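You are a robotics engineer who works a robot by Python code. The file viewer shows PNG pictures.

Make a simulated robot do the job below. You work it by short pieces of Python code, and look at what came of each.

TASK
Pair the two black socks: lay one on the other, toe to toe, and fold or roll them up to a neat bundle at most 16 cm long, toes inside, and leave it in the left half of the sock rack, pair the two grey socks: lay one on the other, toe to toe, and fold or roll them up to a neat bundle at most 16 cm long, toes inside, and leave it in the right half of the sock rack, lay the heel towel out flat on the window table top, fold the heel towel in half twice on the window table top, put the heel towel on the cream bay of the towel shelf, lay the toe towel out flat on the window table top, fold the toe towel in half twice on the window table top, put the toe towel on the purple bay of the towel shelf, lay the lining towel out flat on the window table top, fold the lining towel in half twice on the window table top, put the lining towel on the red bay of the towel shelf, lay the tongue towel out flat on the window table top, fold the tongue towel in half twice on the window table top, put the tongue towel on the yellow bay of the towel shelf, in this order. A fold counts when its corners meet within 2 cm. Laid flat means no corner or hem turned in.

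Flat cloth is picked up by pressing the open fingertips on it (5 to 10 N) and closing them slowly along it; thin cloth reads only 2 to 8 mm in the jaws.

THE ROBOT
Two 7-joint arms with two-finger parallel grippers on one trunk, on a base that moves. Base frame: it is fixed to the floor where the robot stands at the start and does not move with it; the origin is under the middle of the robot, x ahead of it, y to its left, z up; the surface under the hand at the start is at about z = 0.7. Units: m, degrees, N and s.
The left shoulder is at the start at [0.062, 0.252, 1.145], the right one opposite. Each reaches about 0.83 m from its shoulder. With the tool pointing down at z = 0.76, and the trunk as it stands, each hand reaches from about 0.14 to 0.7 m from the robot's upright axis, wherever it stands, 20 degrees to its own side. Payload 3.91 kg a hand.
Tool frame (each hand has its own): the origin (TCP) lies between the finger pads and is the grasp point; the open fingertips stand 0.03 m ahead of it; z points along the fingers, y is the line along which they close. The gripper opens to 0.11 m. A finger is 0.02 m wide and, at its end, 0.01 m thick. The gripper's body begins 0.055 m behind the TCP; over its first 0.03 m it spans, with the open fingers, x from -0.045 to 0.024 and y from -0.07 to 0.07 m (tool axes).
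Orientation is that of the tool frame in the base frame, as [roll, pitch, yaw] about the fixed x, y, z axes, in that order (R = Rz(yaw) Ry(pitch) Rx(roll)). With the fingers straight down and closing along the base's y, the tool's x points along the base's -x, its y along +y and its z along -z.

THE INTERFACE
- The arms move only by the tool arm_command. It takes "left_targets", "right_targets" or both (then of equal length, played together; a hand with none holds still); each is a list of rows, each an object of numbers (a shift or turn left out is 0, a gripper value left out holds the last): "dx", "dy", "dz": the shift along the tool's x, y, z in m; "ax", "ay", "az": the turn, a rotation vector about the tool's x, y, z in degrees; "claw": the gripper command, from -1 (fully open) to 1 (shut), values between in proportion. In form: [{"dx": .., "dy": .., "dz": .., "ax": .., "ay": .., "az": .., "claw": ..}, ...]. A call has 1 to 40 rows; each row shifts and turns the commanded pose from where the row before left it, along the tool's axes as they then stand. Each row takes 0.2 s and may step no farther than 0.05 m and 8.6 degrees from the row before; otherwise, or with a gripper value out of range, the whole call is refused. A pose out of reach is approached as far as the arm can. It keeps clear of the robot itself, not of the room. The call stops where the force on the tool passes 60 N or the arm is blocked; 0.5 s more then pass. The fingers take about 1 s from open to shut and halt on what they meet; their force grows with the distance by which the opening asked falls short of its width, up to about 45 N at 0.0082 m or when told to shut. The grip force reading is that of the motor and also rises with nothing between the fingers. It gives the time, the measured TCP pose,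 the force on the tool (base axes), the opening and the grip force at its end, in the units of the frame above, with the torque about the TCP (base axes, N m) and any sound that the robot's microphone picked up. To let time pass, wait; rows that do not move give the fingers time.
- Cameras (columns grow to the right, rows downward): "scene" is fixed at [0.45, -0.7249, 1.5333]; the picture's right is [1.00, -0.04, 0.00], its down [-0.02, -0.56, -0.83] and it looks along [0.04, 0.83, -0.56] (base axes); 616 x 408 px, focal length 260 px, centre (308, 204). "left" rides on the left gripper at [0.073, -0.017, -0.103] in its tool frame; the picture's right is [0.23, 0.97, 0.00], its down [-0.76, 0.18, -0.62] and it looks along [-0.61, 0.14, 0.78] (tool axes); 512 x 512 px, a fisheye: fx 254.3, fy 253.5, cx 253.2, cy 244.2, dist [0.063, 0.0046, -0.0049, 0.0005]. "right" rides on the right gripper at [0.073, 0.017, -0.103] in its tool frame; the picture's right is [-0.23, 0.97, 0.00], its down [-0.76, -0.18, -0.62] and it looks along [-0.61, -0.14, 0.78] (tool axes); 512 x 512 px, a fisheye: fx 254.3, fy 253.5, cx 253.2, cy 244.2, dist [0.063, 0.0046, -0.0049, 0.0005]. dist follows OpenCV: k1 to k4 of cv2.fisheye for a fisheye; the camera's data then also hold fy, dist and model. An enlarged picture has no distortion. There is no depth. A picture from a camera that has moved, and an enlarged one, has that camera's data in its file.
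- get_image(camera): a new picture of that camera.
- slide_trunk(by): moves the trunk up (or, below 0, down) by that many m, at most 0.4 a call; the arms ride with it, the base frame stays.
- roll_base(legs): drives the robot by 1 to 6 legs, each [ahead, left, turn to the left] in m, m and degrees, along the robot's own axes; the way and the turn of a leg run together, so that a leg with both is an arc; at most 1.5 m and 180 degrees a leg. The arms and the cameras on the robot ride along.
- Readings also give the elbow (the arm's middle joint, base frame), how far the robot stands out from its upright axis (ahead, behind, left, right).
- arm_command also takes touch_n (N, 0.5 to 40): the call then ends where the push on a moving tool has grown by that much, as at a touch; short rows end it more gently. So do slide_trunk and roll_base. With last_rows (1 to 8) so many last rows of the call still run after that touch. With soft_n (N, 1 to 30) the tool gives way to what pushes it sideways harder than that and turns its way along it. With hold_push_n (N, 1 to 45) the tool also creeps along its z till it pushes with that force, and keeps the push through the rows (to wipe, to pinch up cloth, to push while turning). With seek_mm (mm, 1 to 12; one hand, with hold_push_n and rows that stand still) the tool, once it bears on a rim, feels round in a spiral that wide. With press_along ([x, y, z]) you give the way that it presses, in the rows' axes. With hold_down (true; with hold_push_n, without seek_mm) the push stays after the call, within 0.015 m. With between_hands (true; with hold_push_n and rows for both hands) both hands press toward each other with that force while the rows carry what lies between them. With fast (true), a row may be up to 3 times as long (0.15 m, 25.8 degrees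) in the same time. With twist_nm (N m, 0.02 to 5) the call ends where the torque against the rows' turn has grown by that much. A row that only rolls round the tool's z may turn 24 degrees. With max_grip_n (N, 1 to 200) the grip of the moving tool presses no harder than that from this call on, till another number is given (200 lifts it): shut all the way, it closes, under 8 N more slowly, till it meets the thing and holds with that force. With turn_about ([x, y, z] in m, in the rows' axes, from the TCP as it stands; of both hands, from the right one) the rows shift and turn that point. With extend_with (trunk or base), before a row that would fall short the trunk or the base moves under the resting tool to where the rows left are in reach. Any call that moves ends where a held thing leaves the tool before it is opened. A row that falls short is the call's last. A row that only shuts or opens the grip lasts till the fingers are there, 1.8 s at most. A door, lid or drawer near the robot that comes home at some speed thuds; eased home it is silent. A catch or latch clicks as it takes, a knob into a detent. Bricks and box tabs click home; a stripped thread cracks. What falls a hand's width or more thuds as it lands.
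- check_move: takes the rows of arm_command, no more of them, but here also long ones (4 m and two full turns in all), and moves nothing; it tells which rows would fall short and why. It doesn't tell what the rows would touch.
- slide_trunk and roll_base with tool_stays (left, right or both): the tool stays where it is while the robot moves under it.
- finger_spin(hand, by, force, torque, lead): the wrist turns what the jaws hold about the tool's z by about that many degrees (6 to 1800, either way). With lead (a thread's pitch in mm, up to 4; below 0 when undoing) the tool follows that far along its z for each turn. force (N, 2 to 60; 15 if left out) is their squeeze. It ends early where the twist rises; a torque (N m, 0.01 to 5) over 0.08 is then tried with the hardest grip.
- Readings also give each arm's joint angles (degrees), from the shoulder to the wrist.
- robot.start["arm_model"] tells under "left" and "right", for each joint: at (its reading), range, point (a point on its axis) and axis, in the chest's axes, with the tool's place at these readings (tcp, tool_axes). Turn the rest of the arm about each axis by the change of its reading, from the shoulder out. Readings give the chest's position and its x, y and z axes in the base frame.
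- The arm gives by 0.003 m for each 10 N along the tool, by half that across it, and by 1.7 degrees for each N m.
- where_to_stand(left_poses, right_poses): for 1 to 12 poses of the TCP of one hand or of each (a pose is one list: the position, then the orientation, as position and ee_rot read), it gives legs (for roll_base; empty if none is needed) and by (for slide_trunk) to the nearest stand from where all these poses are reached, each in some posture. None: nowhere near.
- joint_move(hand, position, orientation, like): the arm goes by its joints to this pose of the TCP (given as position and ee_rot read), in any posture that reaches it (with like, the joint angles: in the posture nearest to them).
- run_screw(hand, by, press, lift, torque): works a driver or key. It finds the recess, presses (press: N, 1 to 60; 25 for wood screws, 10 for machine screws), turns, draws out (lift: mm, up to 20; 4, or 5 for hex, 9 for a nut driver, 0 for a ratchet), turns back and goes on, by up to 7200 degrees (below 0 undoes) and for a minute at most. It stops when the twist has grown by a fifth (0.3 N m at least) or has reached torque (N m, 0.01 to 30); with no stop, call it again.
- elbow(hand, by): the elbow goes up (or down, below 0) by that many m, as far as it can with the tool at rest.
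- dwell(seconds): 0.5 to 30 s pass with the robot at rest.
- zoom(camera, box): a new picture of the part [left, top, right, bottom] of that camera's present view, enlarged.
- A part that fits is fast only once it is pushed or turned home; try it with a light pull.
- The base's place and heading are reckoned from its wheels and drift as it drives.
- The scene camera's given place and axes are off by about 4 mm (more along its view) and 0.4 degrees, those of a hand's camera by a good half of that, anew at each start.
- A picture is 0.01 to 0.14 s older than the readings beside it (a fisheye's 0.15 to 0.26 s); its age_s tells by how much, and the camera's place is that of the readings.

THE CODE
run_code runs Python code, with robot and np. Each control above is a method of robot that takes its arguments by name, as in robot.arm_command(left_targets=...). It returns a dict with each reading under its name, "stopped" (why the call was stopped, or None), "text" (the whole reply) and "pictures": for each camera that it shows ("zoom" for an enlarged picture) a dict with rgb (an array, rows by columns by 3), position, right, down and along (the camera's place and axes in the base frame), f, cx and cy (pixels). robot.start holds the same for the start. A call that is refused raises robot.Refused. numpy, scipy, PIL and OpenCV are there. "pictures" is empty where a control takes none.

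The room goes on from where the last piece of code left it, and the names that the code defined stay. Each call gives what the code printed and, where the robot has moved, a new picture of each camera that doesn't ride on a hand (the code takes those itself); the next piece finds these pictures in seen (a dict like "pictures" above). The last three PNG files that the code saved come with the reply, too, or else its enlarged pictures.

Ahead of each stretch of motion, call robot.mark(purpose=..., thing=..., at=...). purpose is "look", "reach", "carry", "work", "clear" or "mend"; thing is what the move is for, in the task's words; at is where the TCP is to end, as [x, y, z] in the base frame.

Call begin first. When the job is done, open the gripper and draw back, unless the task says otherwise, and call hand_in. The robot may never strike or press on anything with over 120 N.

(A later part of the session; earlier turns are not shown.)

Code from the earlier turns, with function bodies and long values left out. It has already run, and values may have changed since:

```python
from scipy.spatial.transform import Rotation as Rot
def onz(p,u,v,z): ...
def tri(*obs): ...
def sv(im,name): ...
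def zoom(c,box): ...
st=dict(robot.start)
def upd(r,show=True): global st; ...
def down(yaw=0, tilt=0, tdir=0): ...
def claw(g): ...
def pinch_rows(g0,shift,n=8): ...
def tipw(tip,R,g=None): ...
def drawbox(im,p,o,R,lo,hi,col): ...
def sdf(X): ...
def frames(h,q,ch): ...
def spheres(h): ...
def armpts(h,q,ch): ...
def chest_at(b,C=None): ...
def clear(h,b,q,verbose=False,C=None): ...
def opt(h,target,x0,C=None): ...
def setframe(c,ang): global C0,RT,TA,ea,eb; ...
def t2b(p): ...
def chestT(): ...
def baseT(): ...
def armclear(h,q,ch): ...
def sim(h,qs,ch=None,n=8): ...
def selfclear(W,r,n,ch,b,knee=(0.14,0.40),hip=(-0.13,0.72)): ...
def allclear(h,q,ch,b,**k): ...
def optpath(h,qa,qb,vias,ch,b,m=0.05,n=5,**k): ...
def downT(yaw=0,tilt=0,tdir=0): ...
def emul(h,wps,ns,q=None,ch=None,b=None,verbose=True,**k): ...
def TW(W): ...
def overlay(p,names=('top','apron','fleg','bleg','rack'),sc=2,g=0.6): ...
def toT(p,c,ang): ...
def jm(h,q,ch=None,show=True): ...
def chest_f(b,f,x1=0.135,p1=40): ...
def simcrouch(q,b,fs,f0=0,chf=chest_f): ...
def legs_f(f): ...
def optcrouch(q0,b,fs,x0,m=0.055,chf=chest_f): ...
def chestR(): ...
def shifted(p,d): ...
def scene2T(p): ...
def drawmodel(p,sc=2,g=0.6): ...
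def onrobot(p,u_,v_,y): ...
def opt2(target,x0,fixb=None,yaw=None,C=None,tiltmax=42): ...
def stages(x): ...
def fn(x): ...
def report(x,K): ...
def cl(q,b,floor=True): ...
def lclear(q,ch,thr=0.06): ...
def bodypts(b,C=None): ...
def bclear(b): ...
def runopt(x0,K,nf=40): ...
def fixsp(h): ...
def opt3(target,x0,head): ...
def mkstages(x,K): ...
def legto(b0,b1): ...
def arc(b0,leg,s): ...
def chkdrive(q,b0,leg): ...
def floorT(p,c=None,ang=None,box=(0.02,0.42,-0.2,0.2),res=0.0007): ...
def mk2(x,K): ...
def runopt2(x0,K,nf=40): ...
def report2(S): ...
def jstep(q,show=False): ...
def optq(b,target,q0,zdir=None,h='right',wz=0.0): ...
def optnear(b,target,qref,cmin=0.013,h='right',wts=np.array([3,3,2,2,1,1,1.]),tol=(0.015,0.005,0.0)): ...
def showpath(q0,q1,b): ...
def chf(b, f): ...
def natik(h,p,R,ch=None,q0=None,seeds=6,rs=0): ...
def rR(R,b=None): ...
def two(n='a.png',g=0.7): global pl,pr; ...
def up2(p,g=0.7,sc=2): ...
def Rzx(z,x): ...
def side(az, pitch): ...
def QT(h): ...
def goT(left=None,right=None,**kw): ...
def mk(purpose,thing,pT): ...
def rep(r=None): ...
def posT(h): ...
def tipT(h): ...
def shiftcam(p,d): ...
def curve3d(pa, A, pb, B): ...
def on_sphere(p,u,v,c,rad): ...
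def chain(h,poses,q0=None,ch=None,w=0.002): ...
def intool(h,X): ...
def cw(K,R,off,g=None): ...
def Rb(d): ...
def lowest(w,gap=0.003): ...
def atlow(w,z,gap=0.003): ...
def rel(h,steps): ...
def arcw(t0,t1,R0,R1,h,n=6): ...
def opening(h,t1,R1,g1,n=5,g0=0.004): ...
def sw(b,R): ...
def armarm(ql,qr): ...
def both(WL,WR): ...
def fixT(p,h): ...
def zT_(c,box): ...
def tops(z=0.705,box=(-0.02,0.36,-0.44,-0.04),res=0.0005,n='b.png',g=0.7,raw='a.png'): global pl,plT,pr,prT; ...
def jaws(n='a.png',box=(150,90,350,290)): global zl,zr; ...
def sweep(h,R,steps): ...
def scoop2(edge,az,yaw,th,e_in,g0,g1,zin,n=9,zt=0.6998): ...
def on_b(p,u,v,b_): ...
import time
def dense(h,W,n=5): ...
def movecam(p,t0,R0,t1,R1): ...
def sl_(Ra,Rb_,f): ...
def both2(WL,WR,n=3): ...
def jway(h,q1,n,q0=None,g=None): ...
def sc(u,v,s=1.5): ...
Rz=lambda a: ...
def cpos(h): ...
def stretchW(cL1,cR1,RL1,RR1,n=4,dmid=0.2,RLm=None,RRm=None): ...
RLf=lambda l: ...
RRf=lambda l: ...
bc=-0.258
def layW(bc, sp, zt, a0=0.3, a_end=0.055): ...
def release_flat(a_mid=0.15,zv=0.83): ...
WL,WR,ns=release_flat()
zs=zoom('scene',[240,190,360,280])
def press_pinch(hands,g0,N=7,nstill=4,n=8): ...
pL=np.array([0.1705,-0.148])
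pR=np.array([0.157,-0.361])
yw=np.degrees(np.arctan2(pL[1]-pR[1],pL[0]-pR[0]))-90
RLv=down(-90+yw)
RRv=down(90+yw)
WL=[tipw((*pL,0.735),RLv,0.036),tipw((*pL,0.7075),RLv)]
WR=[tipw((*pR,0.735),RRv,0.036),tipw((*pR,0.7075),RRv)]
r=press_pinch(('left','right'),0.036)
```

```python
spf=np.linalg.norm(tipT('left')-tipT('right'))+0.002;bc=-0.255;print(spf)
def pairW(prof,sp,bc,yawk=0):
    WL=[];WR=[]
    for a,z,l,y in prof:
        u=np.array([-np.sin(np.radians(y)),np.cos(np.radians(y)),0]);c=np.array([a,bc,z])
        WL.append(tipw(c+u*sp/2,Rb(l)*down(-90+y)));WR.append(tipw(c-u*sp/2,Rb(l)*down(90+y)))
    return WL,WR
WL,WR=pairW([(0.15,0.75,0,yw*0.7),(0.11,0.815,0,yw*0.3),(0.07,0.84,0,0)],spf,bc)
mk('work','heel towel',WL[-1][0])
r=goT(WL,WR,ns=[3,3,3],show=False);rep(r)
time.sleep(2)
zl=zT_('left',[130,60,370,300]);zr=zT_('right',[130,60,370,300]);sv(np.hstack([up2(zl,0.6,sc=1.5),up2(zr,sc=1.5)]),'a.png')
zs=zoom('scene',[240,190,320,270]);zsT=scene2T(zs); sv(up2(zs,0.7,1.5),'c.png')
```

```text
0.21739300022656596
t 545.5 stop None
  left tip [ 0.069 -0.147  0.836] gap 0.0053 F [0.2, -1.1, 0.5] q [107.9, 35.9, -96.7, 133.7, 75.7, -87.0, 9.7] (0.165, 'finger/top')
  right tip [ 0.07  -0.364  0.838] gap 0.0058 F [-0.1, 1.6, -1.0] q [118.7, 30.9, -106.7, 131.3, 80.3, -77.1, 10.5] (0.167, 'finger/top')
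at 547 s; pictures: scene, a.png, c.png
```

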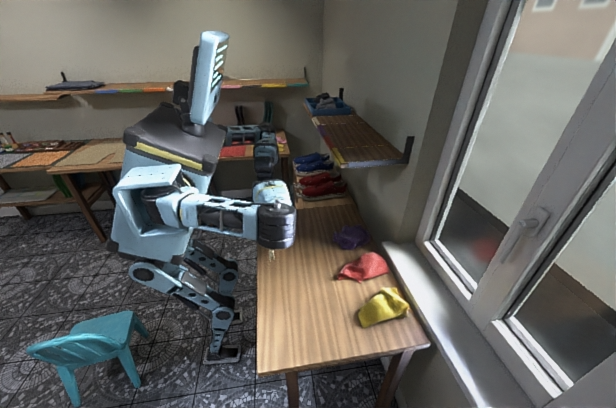

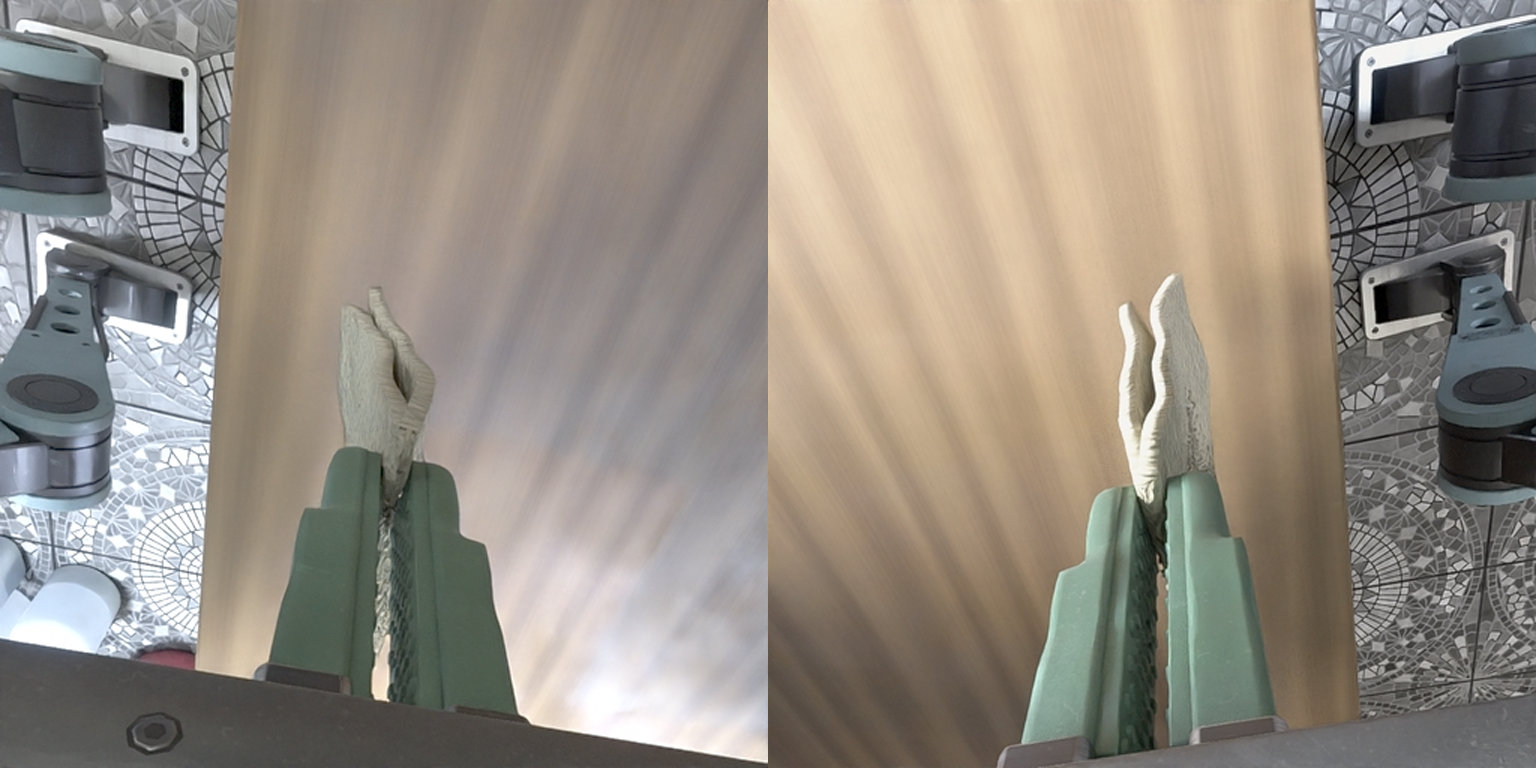

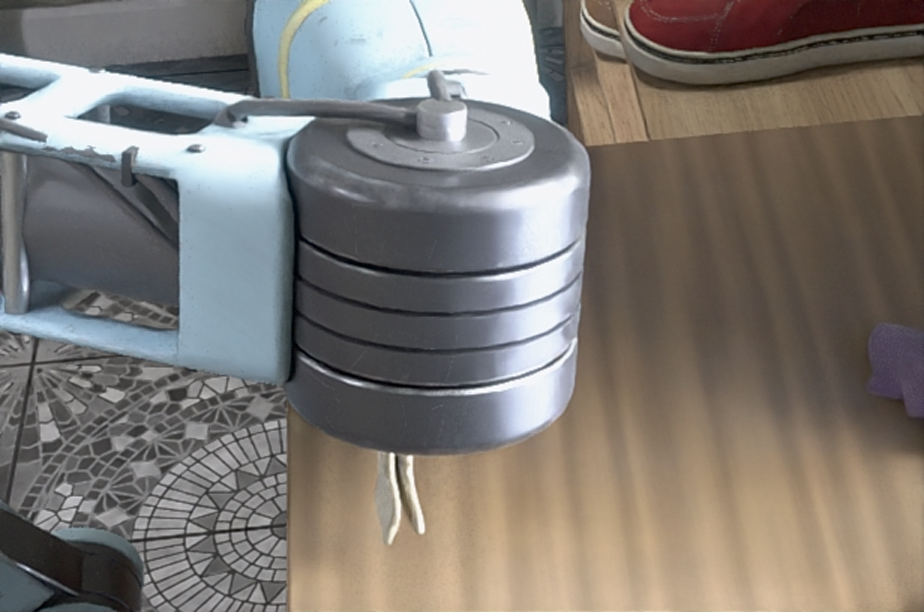

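```python
for nm,z_,uv in(('nearL',zl,(348,306)),('farL',zl,(376,288)),('nearR',zr,(1175-768,275)),('farR',zr,(1127-768,303))):
    print(nm,onz(z_,uv[0]/1.5,uv[1]/1.5,0.728).round(3))
print(tri((zr,(1175-768)/1.5,275/1.5),(zsT,393/1.5,540/1.5)),tri((zr,(1127-768)/1.5,303/1.5),(zsT,426/1.5,530/1.5)))
WL,WR=pairW([(0.073,0.817,0,0),(0.087,0.80,-3,0),(0.112,0.785,-6,0),(0.145,0.754,-10,0),(0.175,0.724,-14,0),(0.19,0.7125,-16,0)],spf,bc)
both2(WL,WR,1);goT(WL,WR,ns=[1,2,2,2,2,2],check=True)
```

```text
nearL [ 0.052 -0.137  0.728]
farL [ 0.061 -0.129  0.728]
nearR [ 0.056 -0.389  0.728]
farR [ 0.074 -0.384  0.728]
(array([ 0.057 , -0.3866,  0.717 ]), [0.0006, 0.0006]) (array([ 0.0757, -0.3815,  0.7165]), [0.0003, 0.0003])
0.0 0.0 (0.118, 'fore', 'fore') [106  36 -98 132  73 -85   8] (0.146, 'finger/top') [ 116   30 -109  130   77  -76   10] (0.146, 'finger/top')
0.0 0.0 (0.117, 'fore', 'fore') [104  36 -99 126  75 -83   3] (0.128, 'finger/top') [ 115   30 -109  124   79  -74    4] (0.128, 'finger/top')
0.0 0.0 (0.117, 'fore', 'fore') [103  35 -98 118  78 -82  -4] (0.112, 'finger/top') [ 113   29 -109  116   83  -73   -4] (0.112, 'finger/top')
0.0 0.0 (0.117, 'fore', 'fore') [101  32 -98 106  82 -80 -14] (0.079, 'finger/top') [ 109   27 -108  103   88  -73  -14] (0.079, 'finger/top')
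0.0 0.0 (0.118, 'fore', 'fore') [ 98  28 -98  93  85 -80 -24] (0.047, 'finger/top') [ 105   23 -108   90   92  -73  -25] (0.047, 'finger/top')
0.0 0.0 (0.118, 'fore', 'fore') [ 97  26 -98  86  87 -80 -29] (0.034, 'finger/top') [ 104   20 -107   82   94  -75  -30] (0.035, 'finger/top')
[1, 2, 2, 2, 2, 2] every row is in reach
at 547 s; pictures: scene
```

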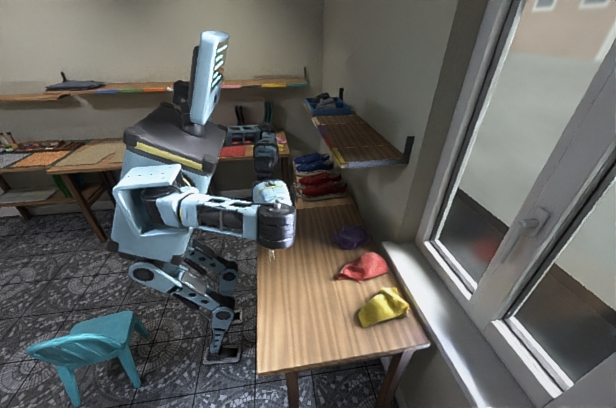

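```python
WL,WR=pairW([(0.076,0.828,0,0),(0.092,0.813,-3,0),(0.118,0.797,-6,0),(0.152,0.763,-10,0),(0.183,0.728,-14,0),(0.197,0.7125,-16,0)],spf,bc)
mk('work','heel towel',WL[-1][0])
r=goT(WL,WR,ns=[1,2,2,2,2,2],show=False);rep(r)
tops(z=0.707,box=(-0.02,0.28,-0.44,-0.06),res=0.0005)
```

```text
t 549.3 stop None
  left tip [ 0.196 -0.146  0.713] gap 0.0053 F [-0.2, -1.2, 0.5] q [97.7, 25.2, -97.5, 84.0, 88.2, -80.4, -30.0] (0.035, 'finger/top')
  right tip [ 0.195 -0.364  0.711] gap 0.0058 F [0.1, 2.1, 0.4] q [103.6, 19.8, -107.0, 80.7, 95.1, -74.6, -31.3] (0.032, 'finger/top')
at 549 s; pictures: scene, b.png, a.png
```

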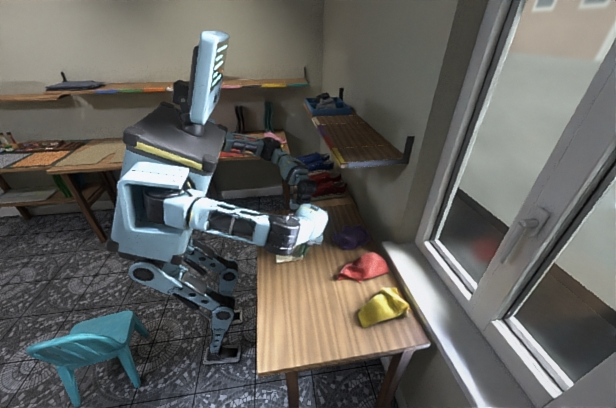

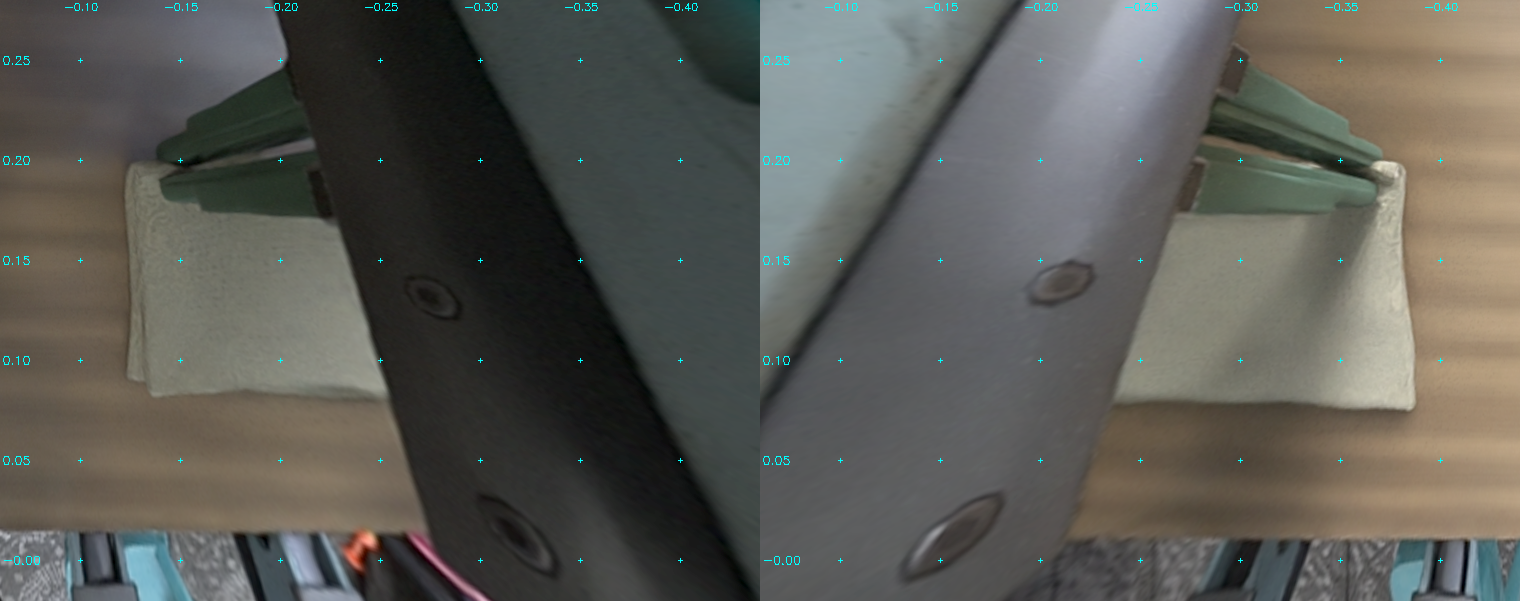

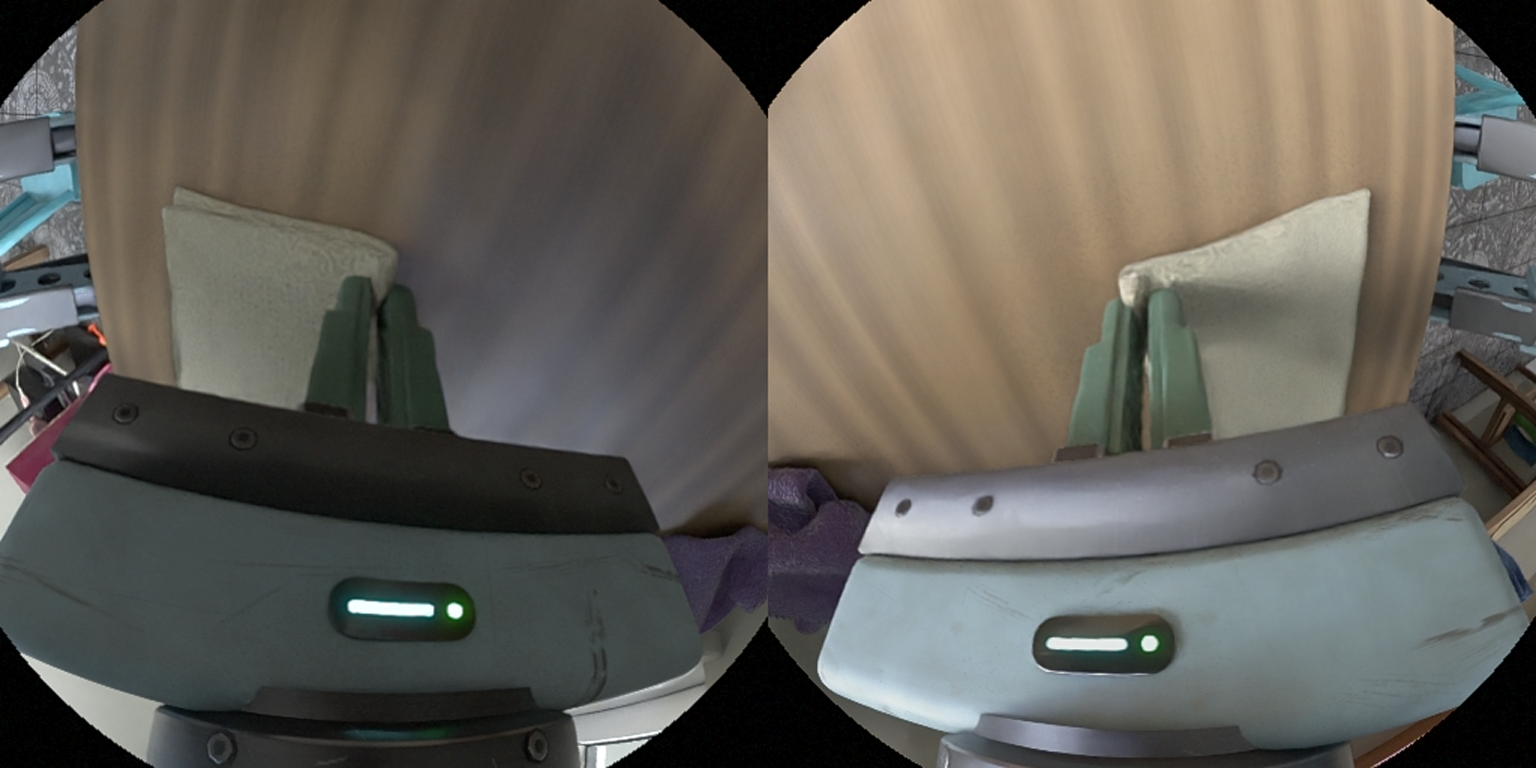

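```python
def release_crease(h,d,R1=None,g1=0.04,n=4):
    t=tipT(h);R1=QT(h) if R1 is None else R1;d=np.array(d,float)
    w=opening(h,t+d*0.027+[0,0,0.008],R1,g1,n=n,g0=st[h+'_finger_gap'])
    return w+[tipw(t+d*0.03+[0,0,0.04],R1)]
RLn=Rb(3)*down(0);RRn=Rb(-33)*down(180)
WL=release_crease('left',(1,0,0));WR=release_crease('right',(1,0,0))
WL+=[tipw((0.15,-0.18,0.80),down(-45),0.056),tipw((0.095,-0.25,0.785),RLn)]
WR+=[tipw((0.225,-0.34,0.79),Rb(-25)*down(135),0.036),tipw((0.205,-0.262,0.765),RRn)]
both2(WL,WR,1);ns=[1,1,1,1,1,5,5];goT(WL,WR,ns=ns,check=True)
```

```text
0.0 0.0 (0.119, 'fore', 'fore') [ 98  25 -97  82  89 -81 -31] (0.036, 'finger/top') [ 104   20 -107   80   95  -75  -32] (0.035, 'finger/top')
0.0 0.0 (0.118, 'fore', 'fore') [ 98  24 -97  81  89 -81 -32] (0.039, 'finger/top') [ 104   19 -106   78   96  -76  -33] (0.037, 'finger/top')
0.0 0.0 (0.119, 'fore', 'fore') [ 98  24 -97  79  90 -82 -33] (0.041, 'finger/top') [ 104   18 -106   76   96  -76  -34] (0.039, 'finger/top')
0.0 0.0 (0.118, 'fore', 'fore') [ 99  23 -97  78  90 -82 -34] (0.043, 'finger/top') [ 104   18 -106   74   97  -77  -36] (0.041, 'finger/top')
0.0 0.0 (0.118, 'fore', 'fore') [102  24 -95  80  92 -85 -33] (0.075, 'finger/top') [ 107   19 -105   77   98  -79  -34] (0.073, 'finger/top')
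0.0 0.0 (0.105, 'body', 'body') [100  29 -90 114  72 -88  41] (0.129, 'finger/top') [107  13 -99  67 105 -91 -83] (0.051, 'fore/shelf')
0.0 0.0 (0.084, 'body', 'body') [ 90  17 -87 116  61 -97  98] (0.114, 'finger/top') [ 100   -3  -96   47  106  -97 -131] (0.082, 'fore/shelf')
[1, 1, 1, 1, 1, 6, 6] every row is in reach
at 549 s; pictures: scene
```

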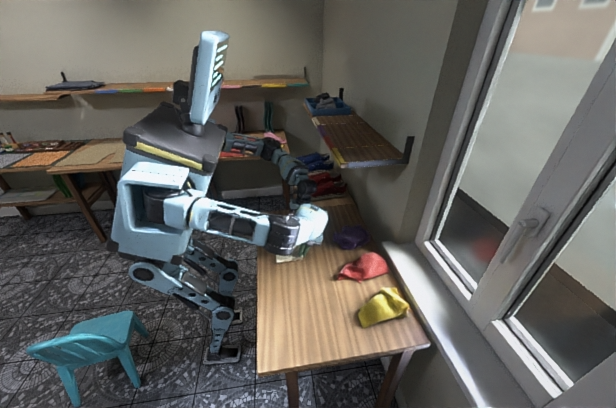

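```python
mk('reach','heel towel',WL[-1][0])
r=goT(WL,WR,ns=ns,show=False);rep(r)
tops(z=0.707,box=(0.0,0.28,-0.44,-0.06),res=0.0005)
zs=zoom('scene',[250,200,330,280]);zsT=scene2T(zs); sv(up2(zs,0.7,1.5),'c.png')
```

```text
t 553.2 stop None
  left tip [ 0.096 -0.252  0.783] gap 0.0561 F [0.1, 0.0, -0.6] q [98.5, 16.8, -95.5, 115.6, 66.1, -88.9, 101.7] (0.113, 'finger/top')
  right tip [ 0.205 -0.263  0.762] gap 0.0354 F [-0.1, -0.1, 0.4] q [100.0, -3.7, -95.5, 44.6, 105.4, -97.4, -132.6] (0.083, 'fore/shelf')
at 553 s; pictures: scene, b.png, a.png, c.png
```

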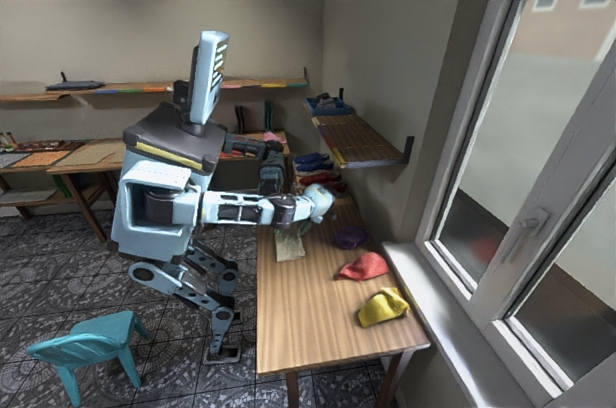

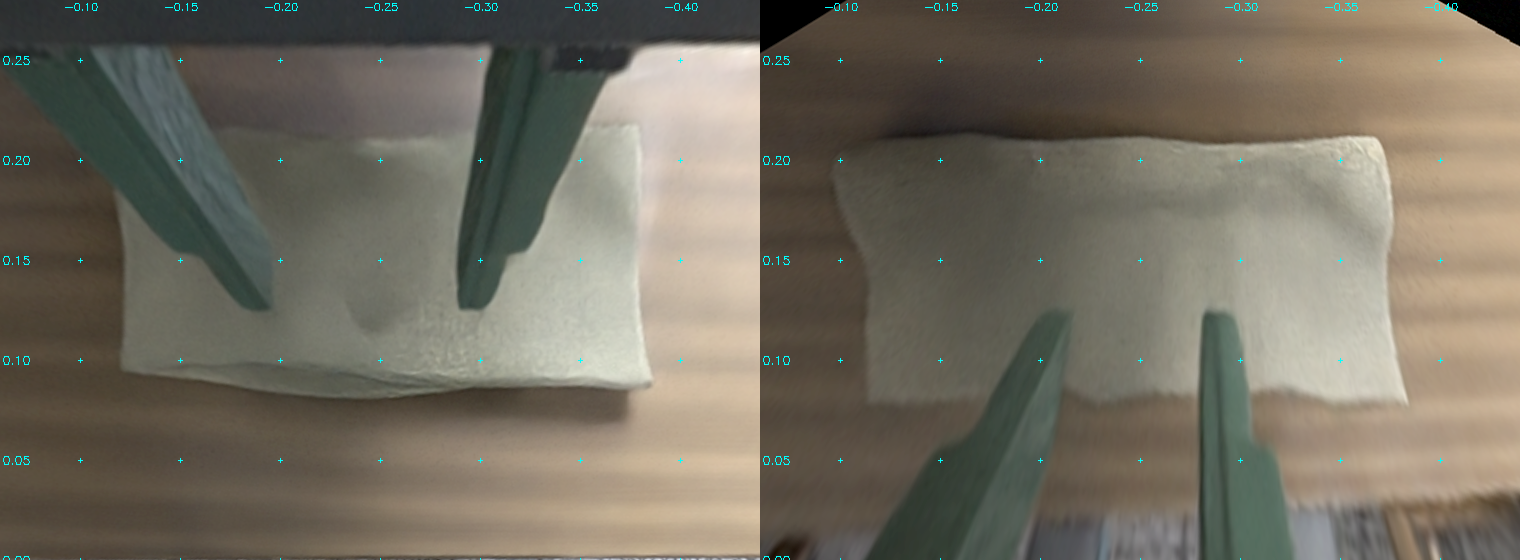

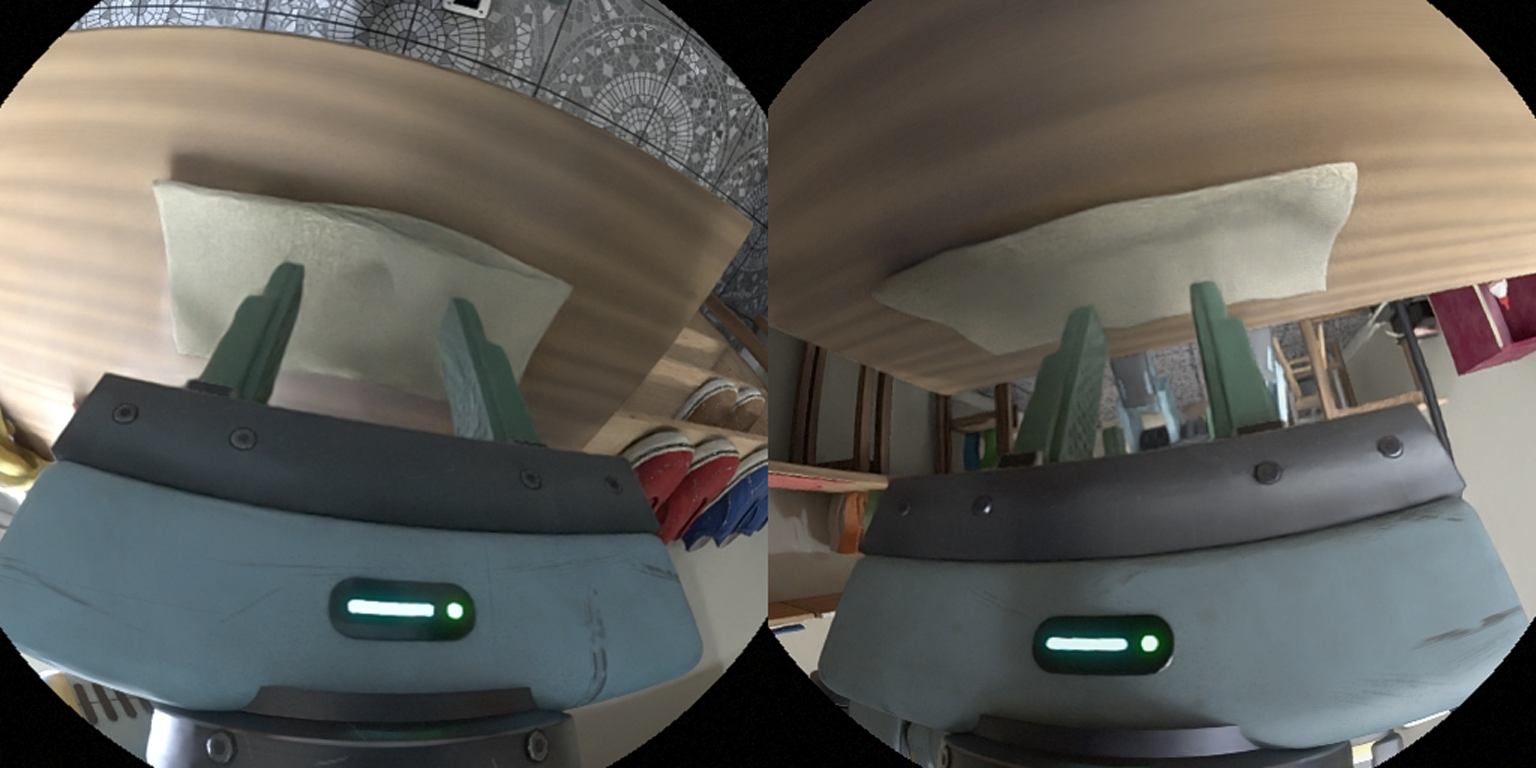

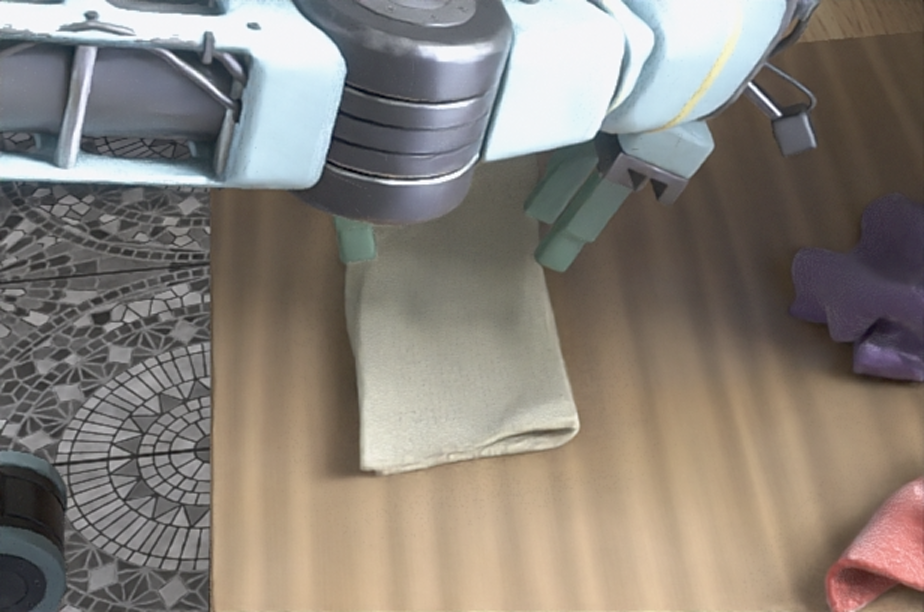

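```python
z1=zT_('left',[320,150,410,240]);z2=zT_('left',[85,100,175,190]);z3=zT_('left',[180,110,300,230])
sv(np.hstack([up2(z1,0.7,sc=1.5),up2(z2,0.8,sc=1.5)]),'a.png');sv(up2(z3,0.8,sc=1.5),'b.png')
zs=zoom('scene',[270,245,310,270]);zsT=scene2T(zs); sv(up2(zs,0.8,1.5),'c.png')
```

```text
at 553 s; pictures: a.png, b.png, c.png
```

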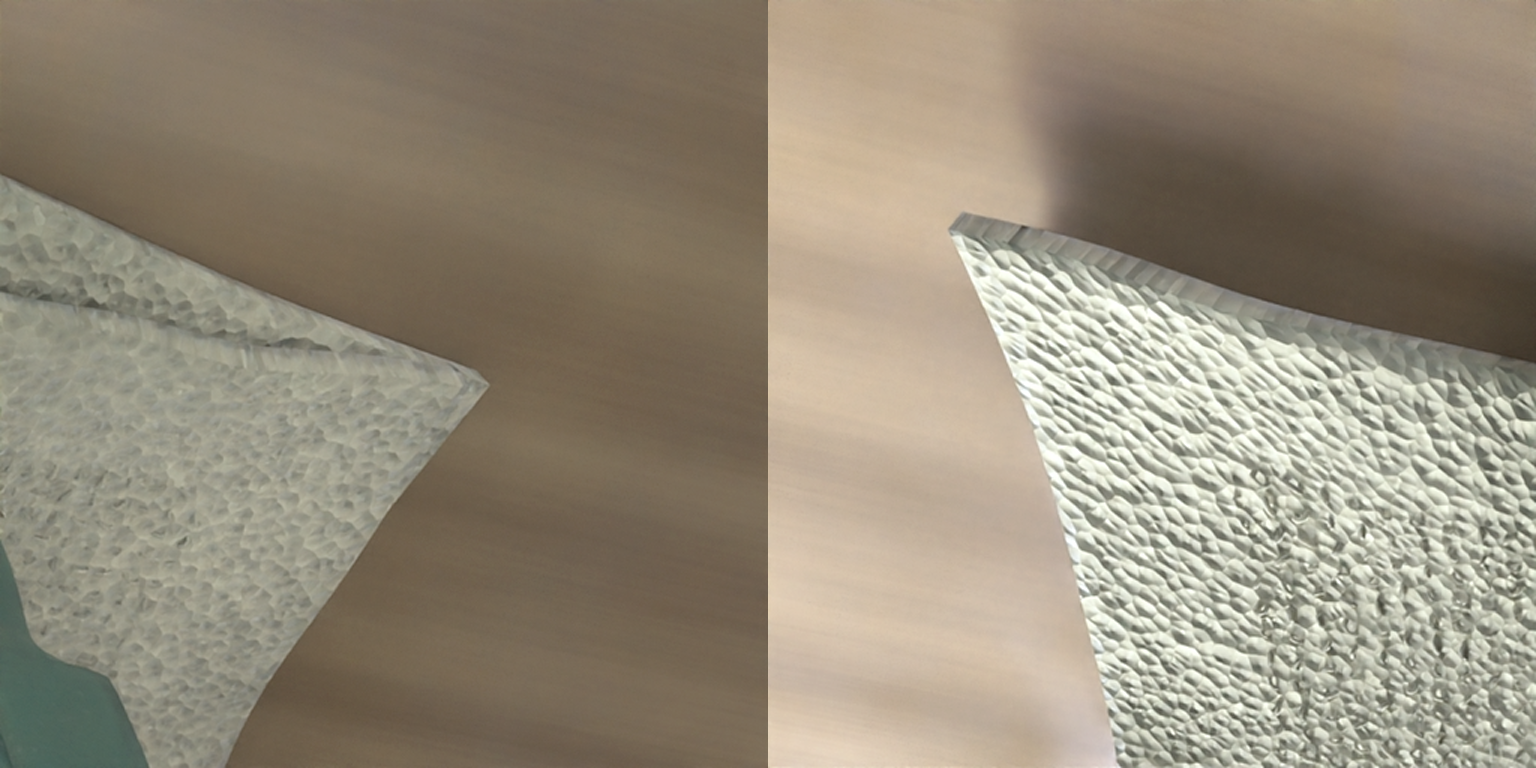

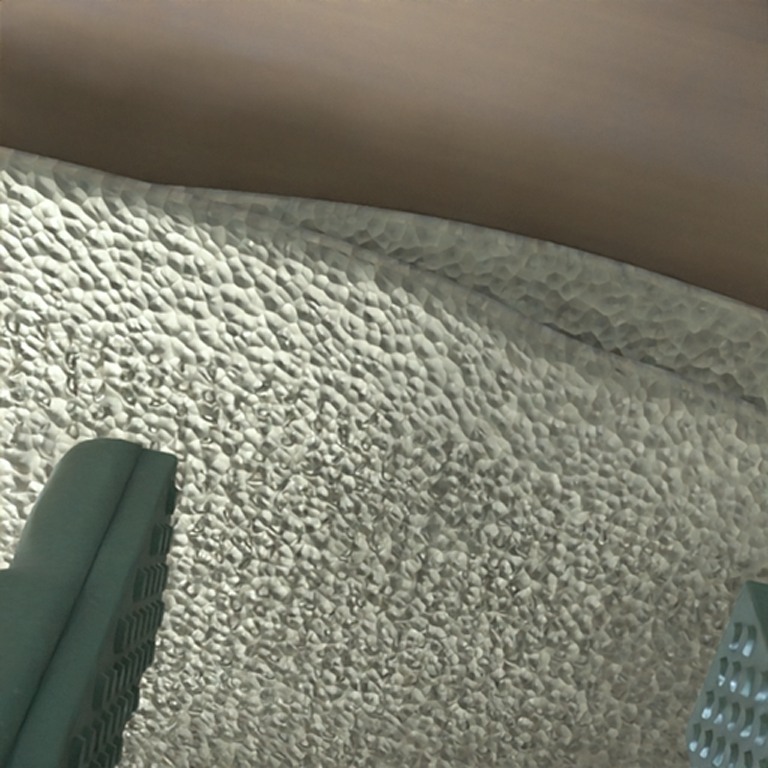

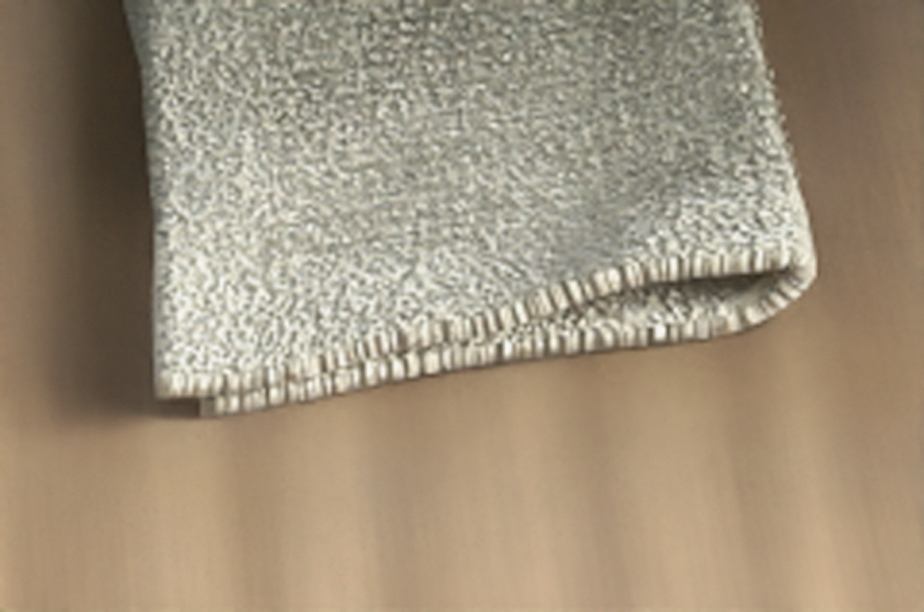

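```python
def lineW(prof,da,dbR=0.0,lL=0,lR=-25,dzR=0.0055):
    # prof rows: (a of left tips, b, z, side-lean deg (fingers toward +b positive), yaw fraction)
    WL=[];WR=[]
    for a,b,z,sl,yf in prof:
        Rs=Rot.from_euler('x',sl,degrees=True);y=np.degrees(np.arctan2(dbR,da))*yf
        u=Rz(y).apply([np.hypot(da,dbR),0,0])
        WL.append(tipw((a,b,z),Rz(y)*Rs*Rb(lL)*down(0)));WR.append(tipw(np.array((a,b,z+dzR))+u,Rz(y)*Rs*Rb(lR)*down(180)))
    return WL,WR
print(Rot.from_euler('x',14,degrees=True).apply([0,0,-1]))
a0,b0,da,dbR=0.11,-0.2465,0.072,0.0055
prof=[(a0,b0,0.735,0,1),(a0,b0,0.712,0,1),(a0-0.01,b0-0.01,0.77,0,0.5),(a0-0.04,b0-0.02,0.835,0,0),(a0-0.04,b0-0.06,0.79,6,0),(a0-0.04,b0-0.135,0.717,15,0)]
WL,WR=lineW(prof,da,dbR,dzR=0.004)
both2(WL,WR,1);goT(WL,WR,ns=[2,1,2,2,2,3],check=True)
```

```text
[ 0.          0.2419219  -0.97029573]
0.0 0.0 (0.024, 'body', 'body') [ 94  17 -97 108  65 -84  99] (0.064, 'finger/top') [  99   -1  -98   60   99  -89 -125] (0.064, 'finger/top')
0.0 0.0 (0.023, 'body', 'body') [ 92  17 -99 105  62 -82  98] (0.041, 'finger/top') [  97   -2  -99   56   98  -87 -127] (0.041, 'finger/top')
0.0 0.0 (0.024, 'body', 'body') [ 97  16 -95 111  68 -87 100] (0.099, 'finger/top') [ 102    5  -96   70  101  -90 -118] (0.086, 'fore/shelf')
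0.0 0.0 (0.024, 'body', 'body') [102  14 -90 119  75 -94 106] (0.159, 'elbow/shelf') [ 108   11  -93   86  105  -91 -107] (0.069, 'fore/shelf')
0.0 0.0 (0.024, 'body', 'body') [ 99   3 -96 106  72 -94 105] (0.116, 'finger/top') [ 102   20  -94   90  102  -85 -114] (0.097, 'fore/shelf')
0.0 0.0 (0.024, 'body', 'body') [  93  -17 -103   75   70  -94   98] (0.04, 'finger/top') [  94   33  -94   90  100  -76 -132] (0.04, 'finger/top')
[2, 1, 2, 2, 2, 3] every row is in reach
at 553 s; pictures: scene
```

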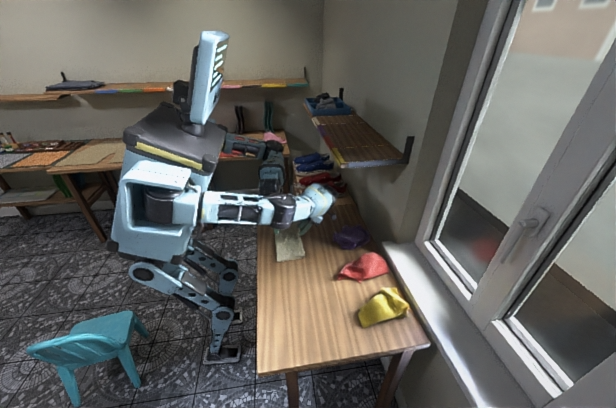

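```python
WL,WR=lineW([(a0,b0,0.738,0,1),(a0,b0,0.7105,0,1)],da,dbR,dzR=0.004)
WL[0]=WL[0][:2]+(0.055,);WR[0]=WR[0][:2]+(0.055,)
mk('reach','heel towel',WL[-1][0])
r=goT(WL,WR,ns=[3,2],show=False);rep(r)
mk('work','heel towel',WL[-1][0])
r=press_pinch(('left','right'),0.055,N=9,nstill=3,n=8);rep(r)
two('a.png')
zs=zoom('scene',[250,200,330,280]);zsT=scene2T(zs); sv(up2(zs,0.7,1.5),'c.png')
```

```text
t 554.6 stop None
  left tip [ 0.11  -0.244  0.713] gap 0.0552 F [0.5, -0.1, -0.1] q [91.7, 17.4, -98.1, 105.6, 62.1, -82.3, 97.0] (0.041, 'finger/top')
  right tip [ 0.183 -0.241  0.715] gap 0.0557 F [-0.5, 0.2, -0.1] q [97.7, -2.9, -100.1, 54.8, 98.9, -86.7, -127.9] (0.04, 'finger/top')
t 557.9 stop None
  left tip [ 0.112 -0.246  0.708] gap 0.0092 F [1.9, -1.4, 7.7] q [91.0, 17.3, -98.2, 104.9, 61.2, -81.7, 96.6] (0.035, 'finger/top')
  right tip [ 0.179 -0.241  0.709] gap 0.0086 F [0.0, -1.5, 9.8] q [96.9, -2.7, -100.0, 55.4, 98.3, -86.1, -127.6] (0.034, 'finger/top')
at 558 s; pictures: scene, a.png, c.png
```

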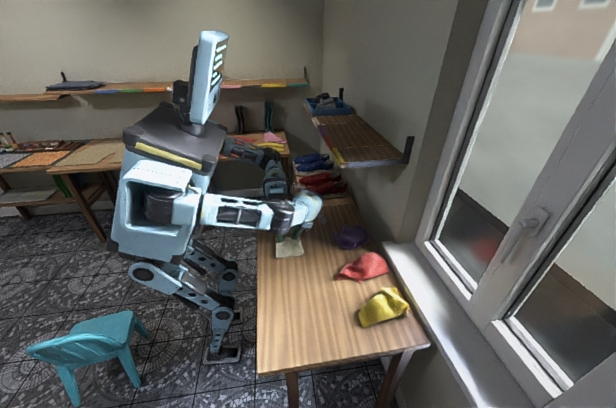

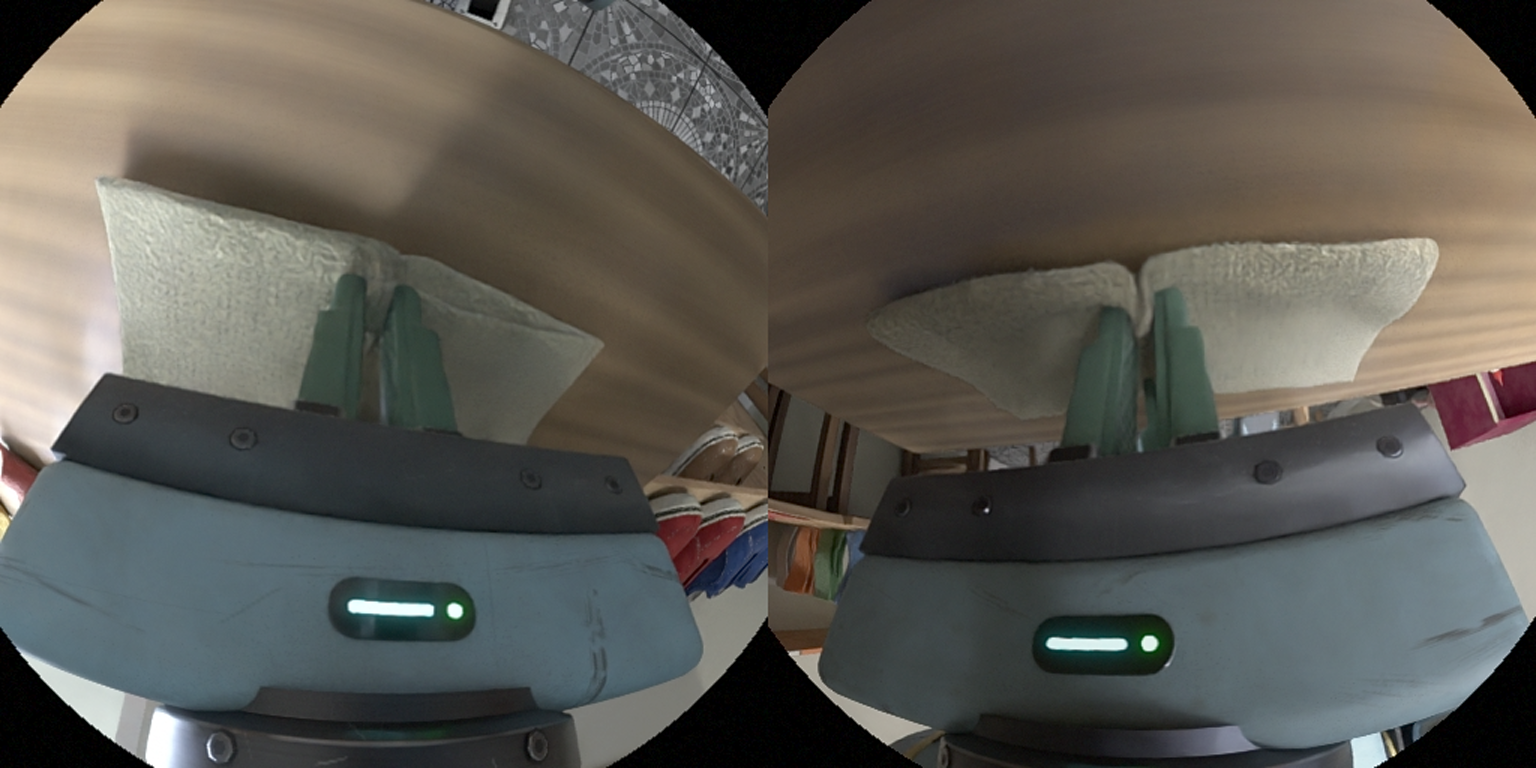

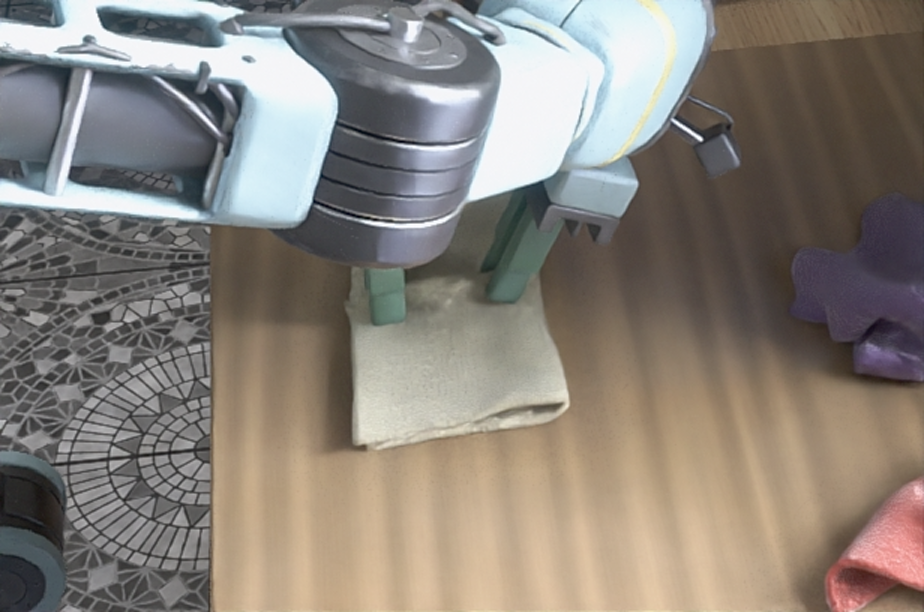

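```python
tl,tr=tipT('left'),tipT('right');da,dbR,dzR=(tr-tl);print(da,dbR,dzR);a0,b0=tl[:2]
WL,WR=lineW([(a0,b0,0.76,0,0.7),(a0-0.01,b0+0.004,0.81,0,0.2),(a0-0.03,b0+0.012,0.835,0,0)],da+0.001,dbR,dzR=dzR)
mk('work','heel towel',WL[-1][0])
r=goT(WL,WR,ns=[3,2,2],show=False);rep(r)
time.sleep(2)
zl=zT_('left',[150,90,350,290]);zr=zT_('right',[130,0,370,260]);sv(np.hstack([up2(zl,0.6,sc=1.5),up2(zr,sc=1.5)]),'a.png')
zs=zoom('scene',[260,210,310,260]);zsT=scene2T(zs); sv(up2(zs,0.7,1.5),'c.png')
```

```text
0.06794729944198555 0.00431962984341977 0.0013443891347793002
t 559.8 stop None
  left tip [ 0.08  -0.233  0.831] gap 0.0085 F [0.7, 0.4, -0.7] q [100.6, 20.2, -89.4, 121.4, 74.6, -93.7, 101.7] (0.161, 'finger/top')
  right tip [ 0.149 -0.233  0.831] gap 0.0083 F [0.2, -0.5, 0.0] q [106.4, 4.6, -93.1, 77.7, 104.0, -91.7, -108.0] (0.067, 'fore/shelf')
at 562 s; pictures: scene, a.png, c.png
```

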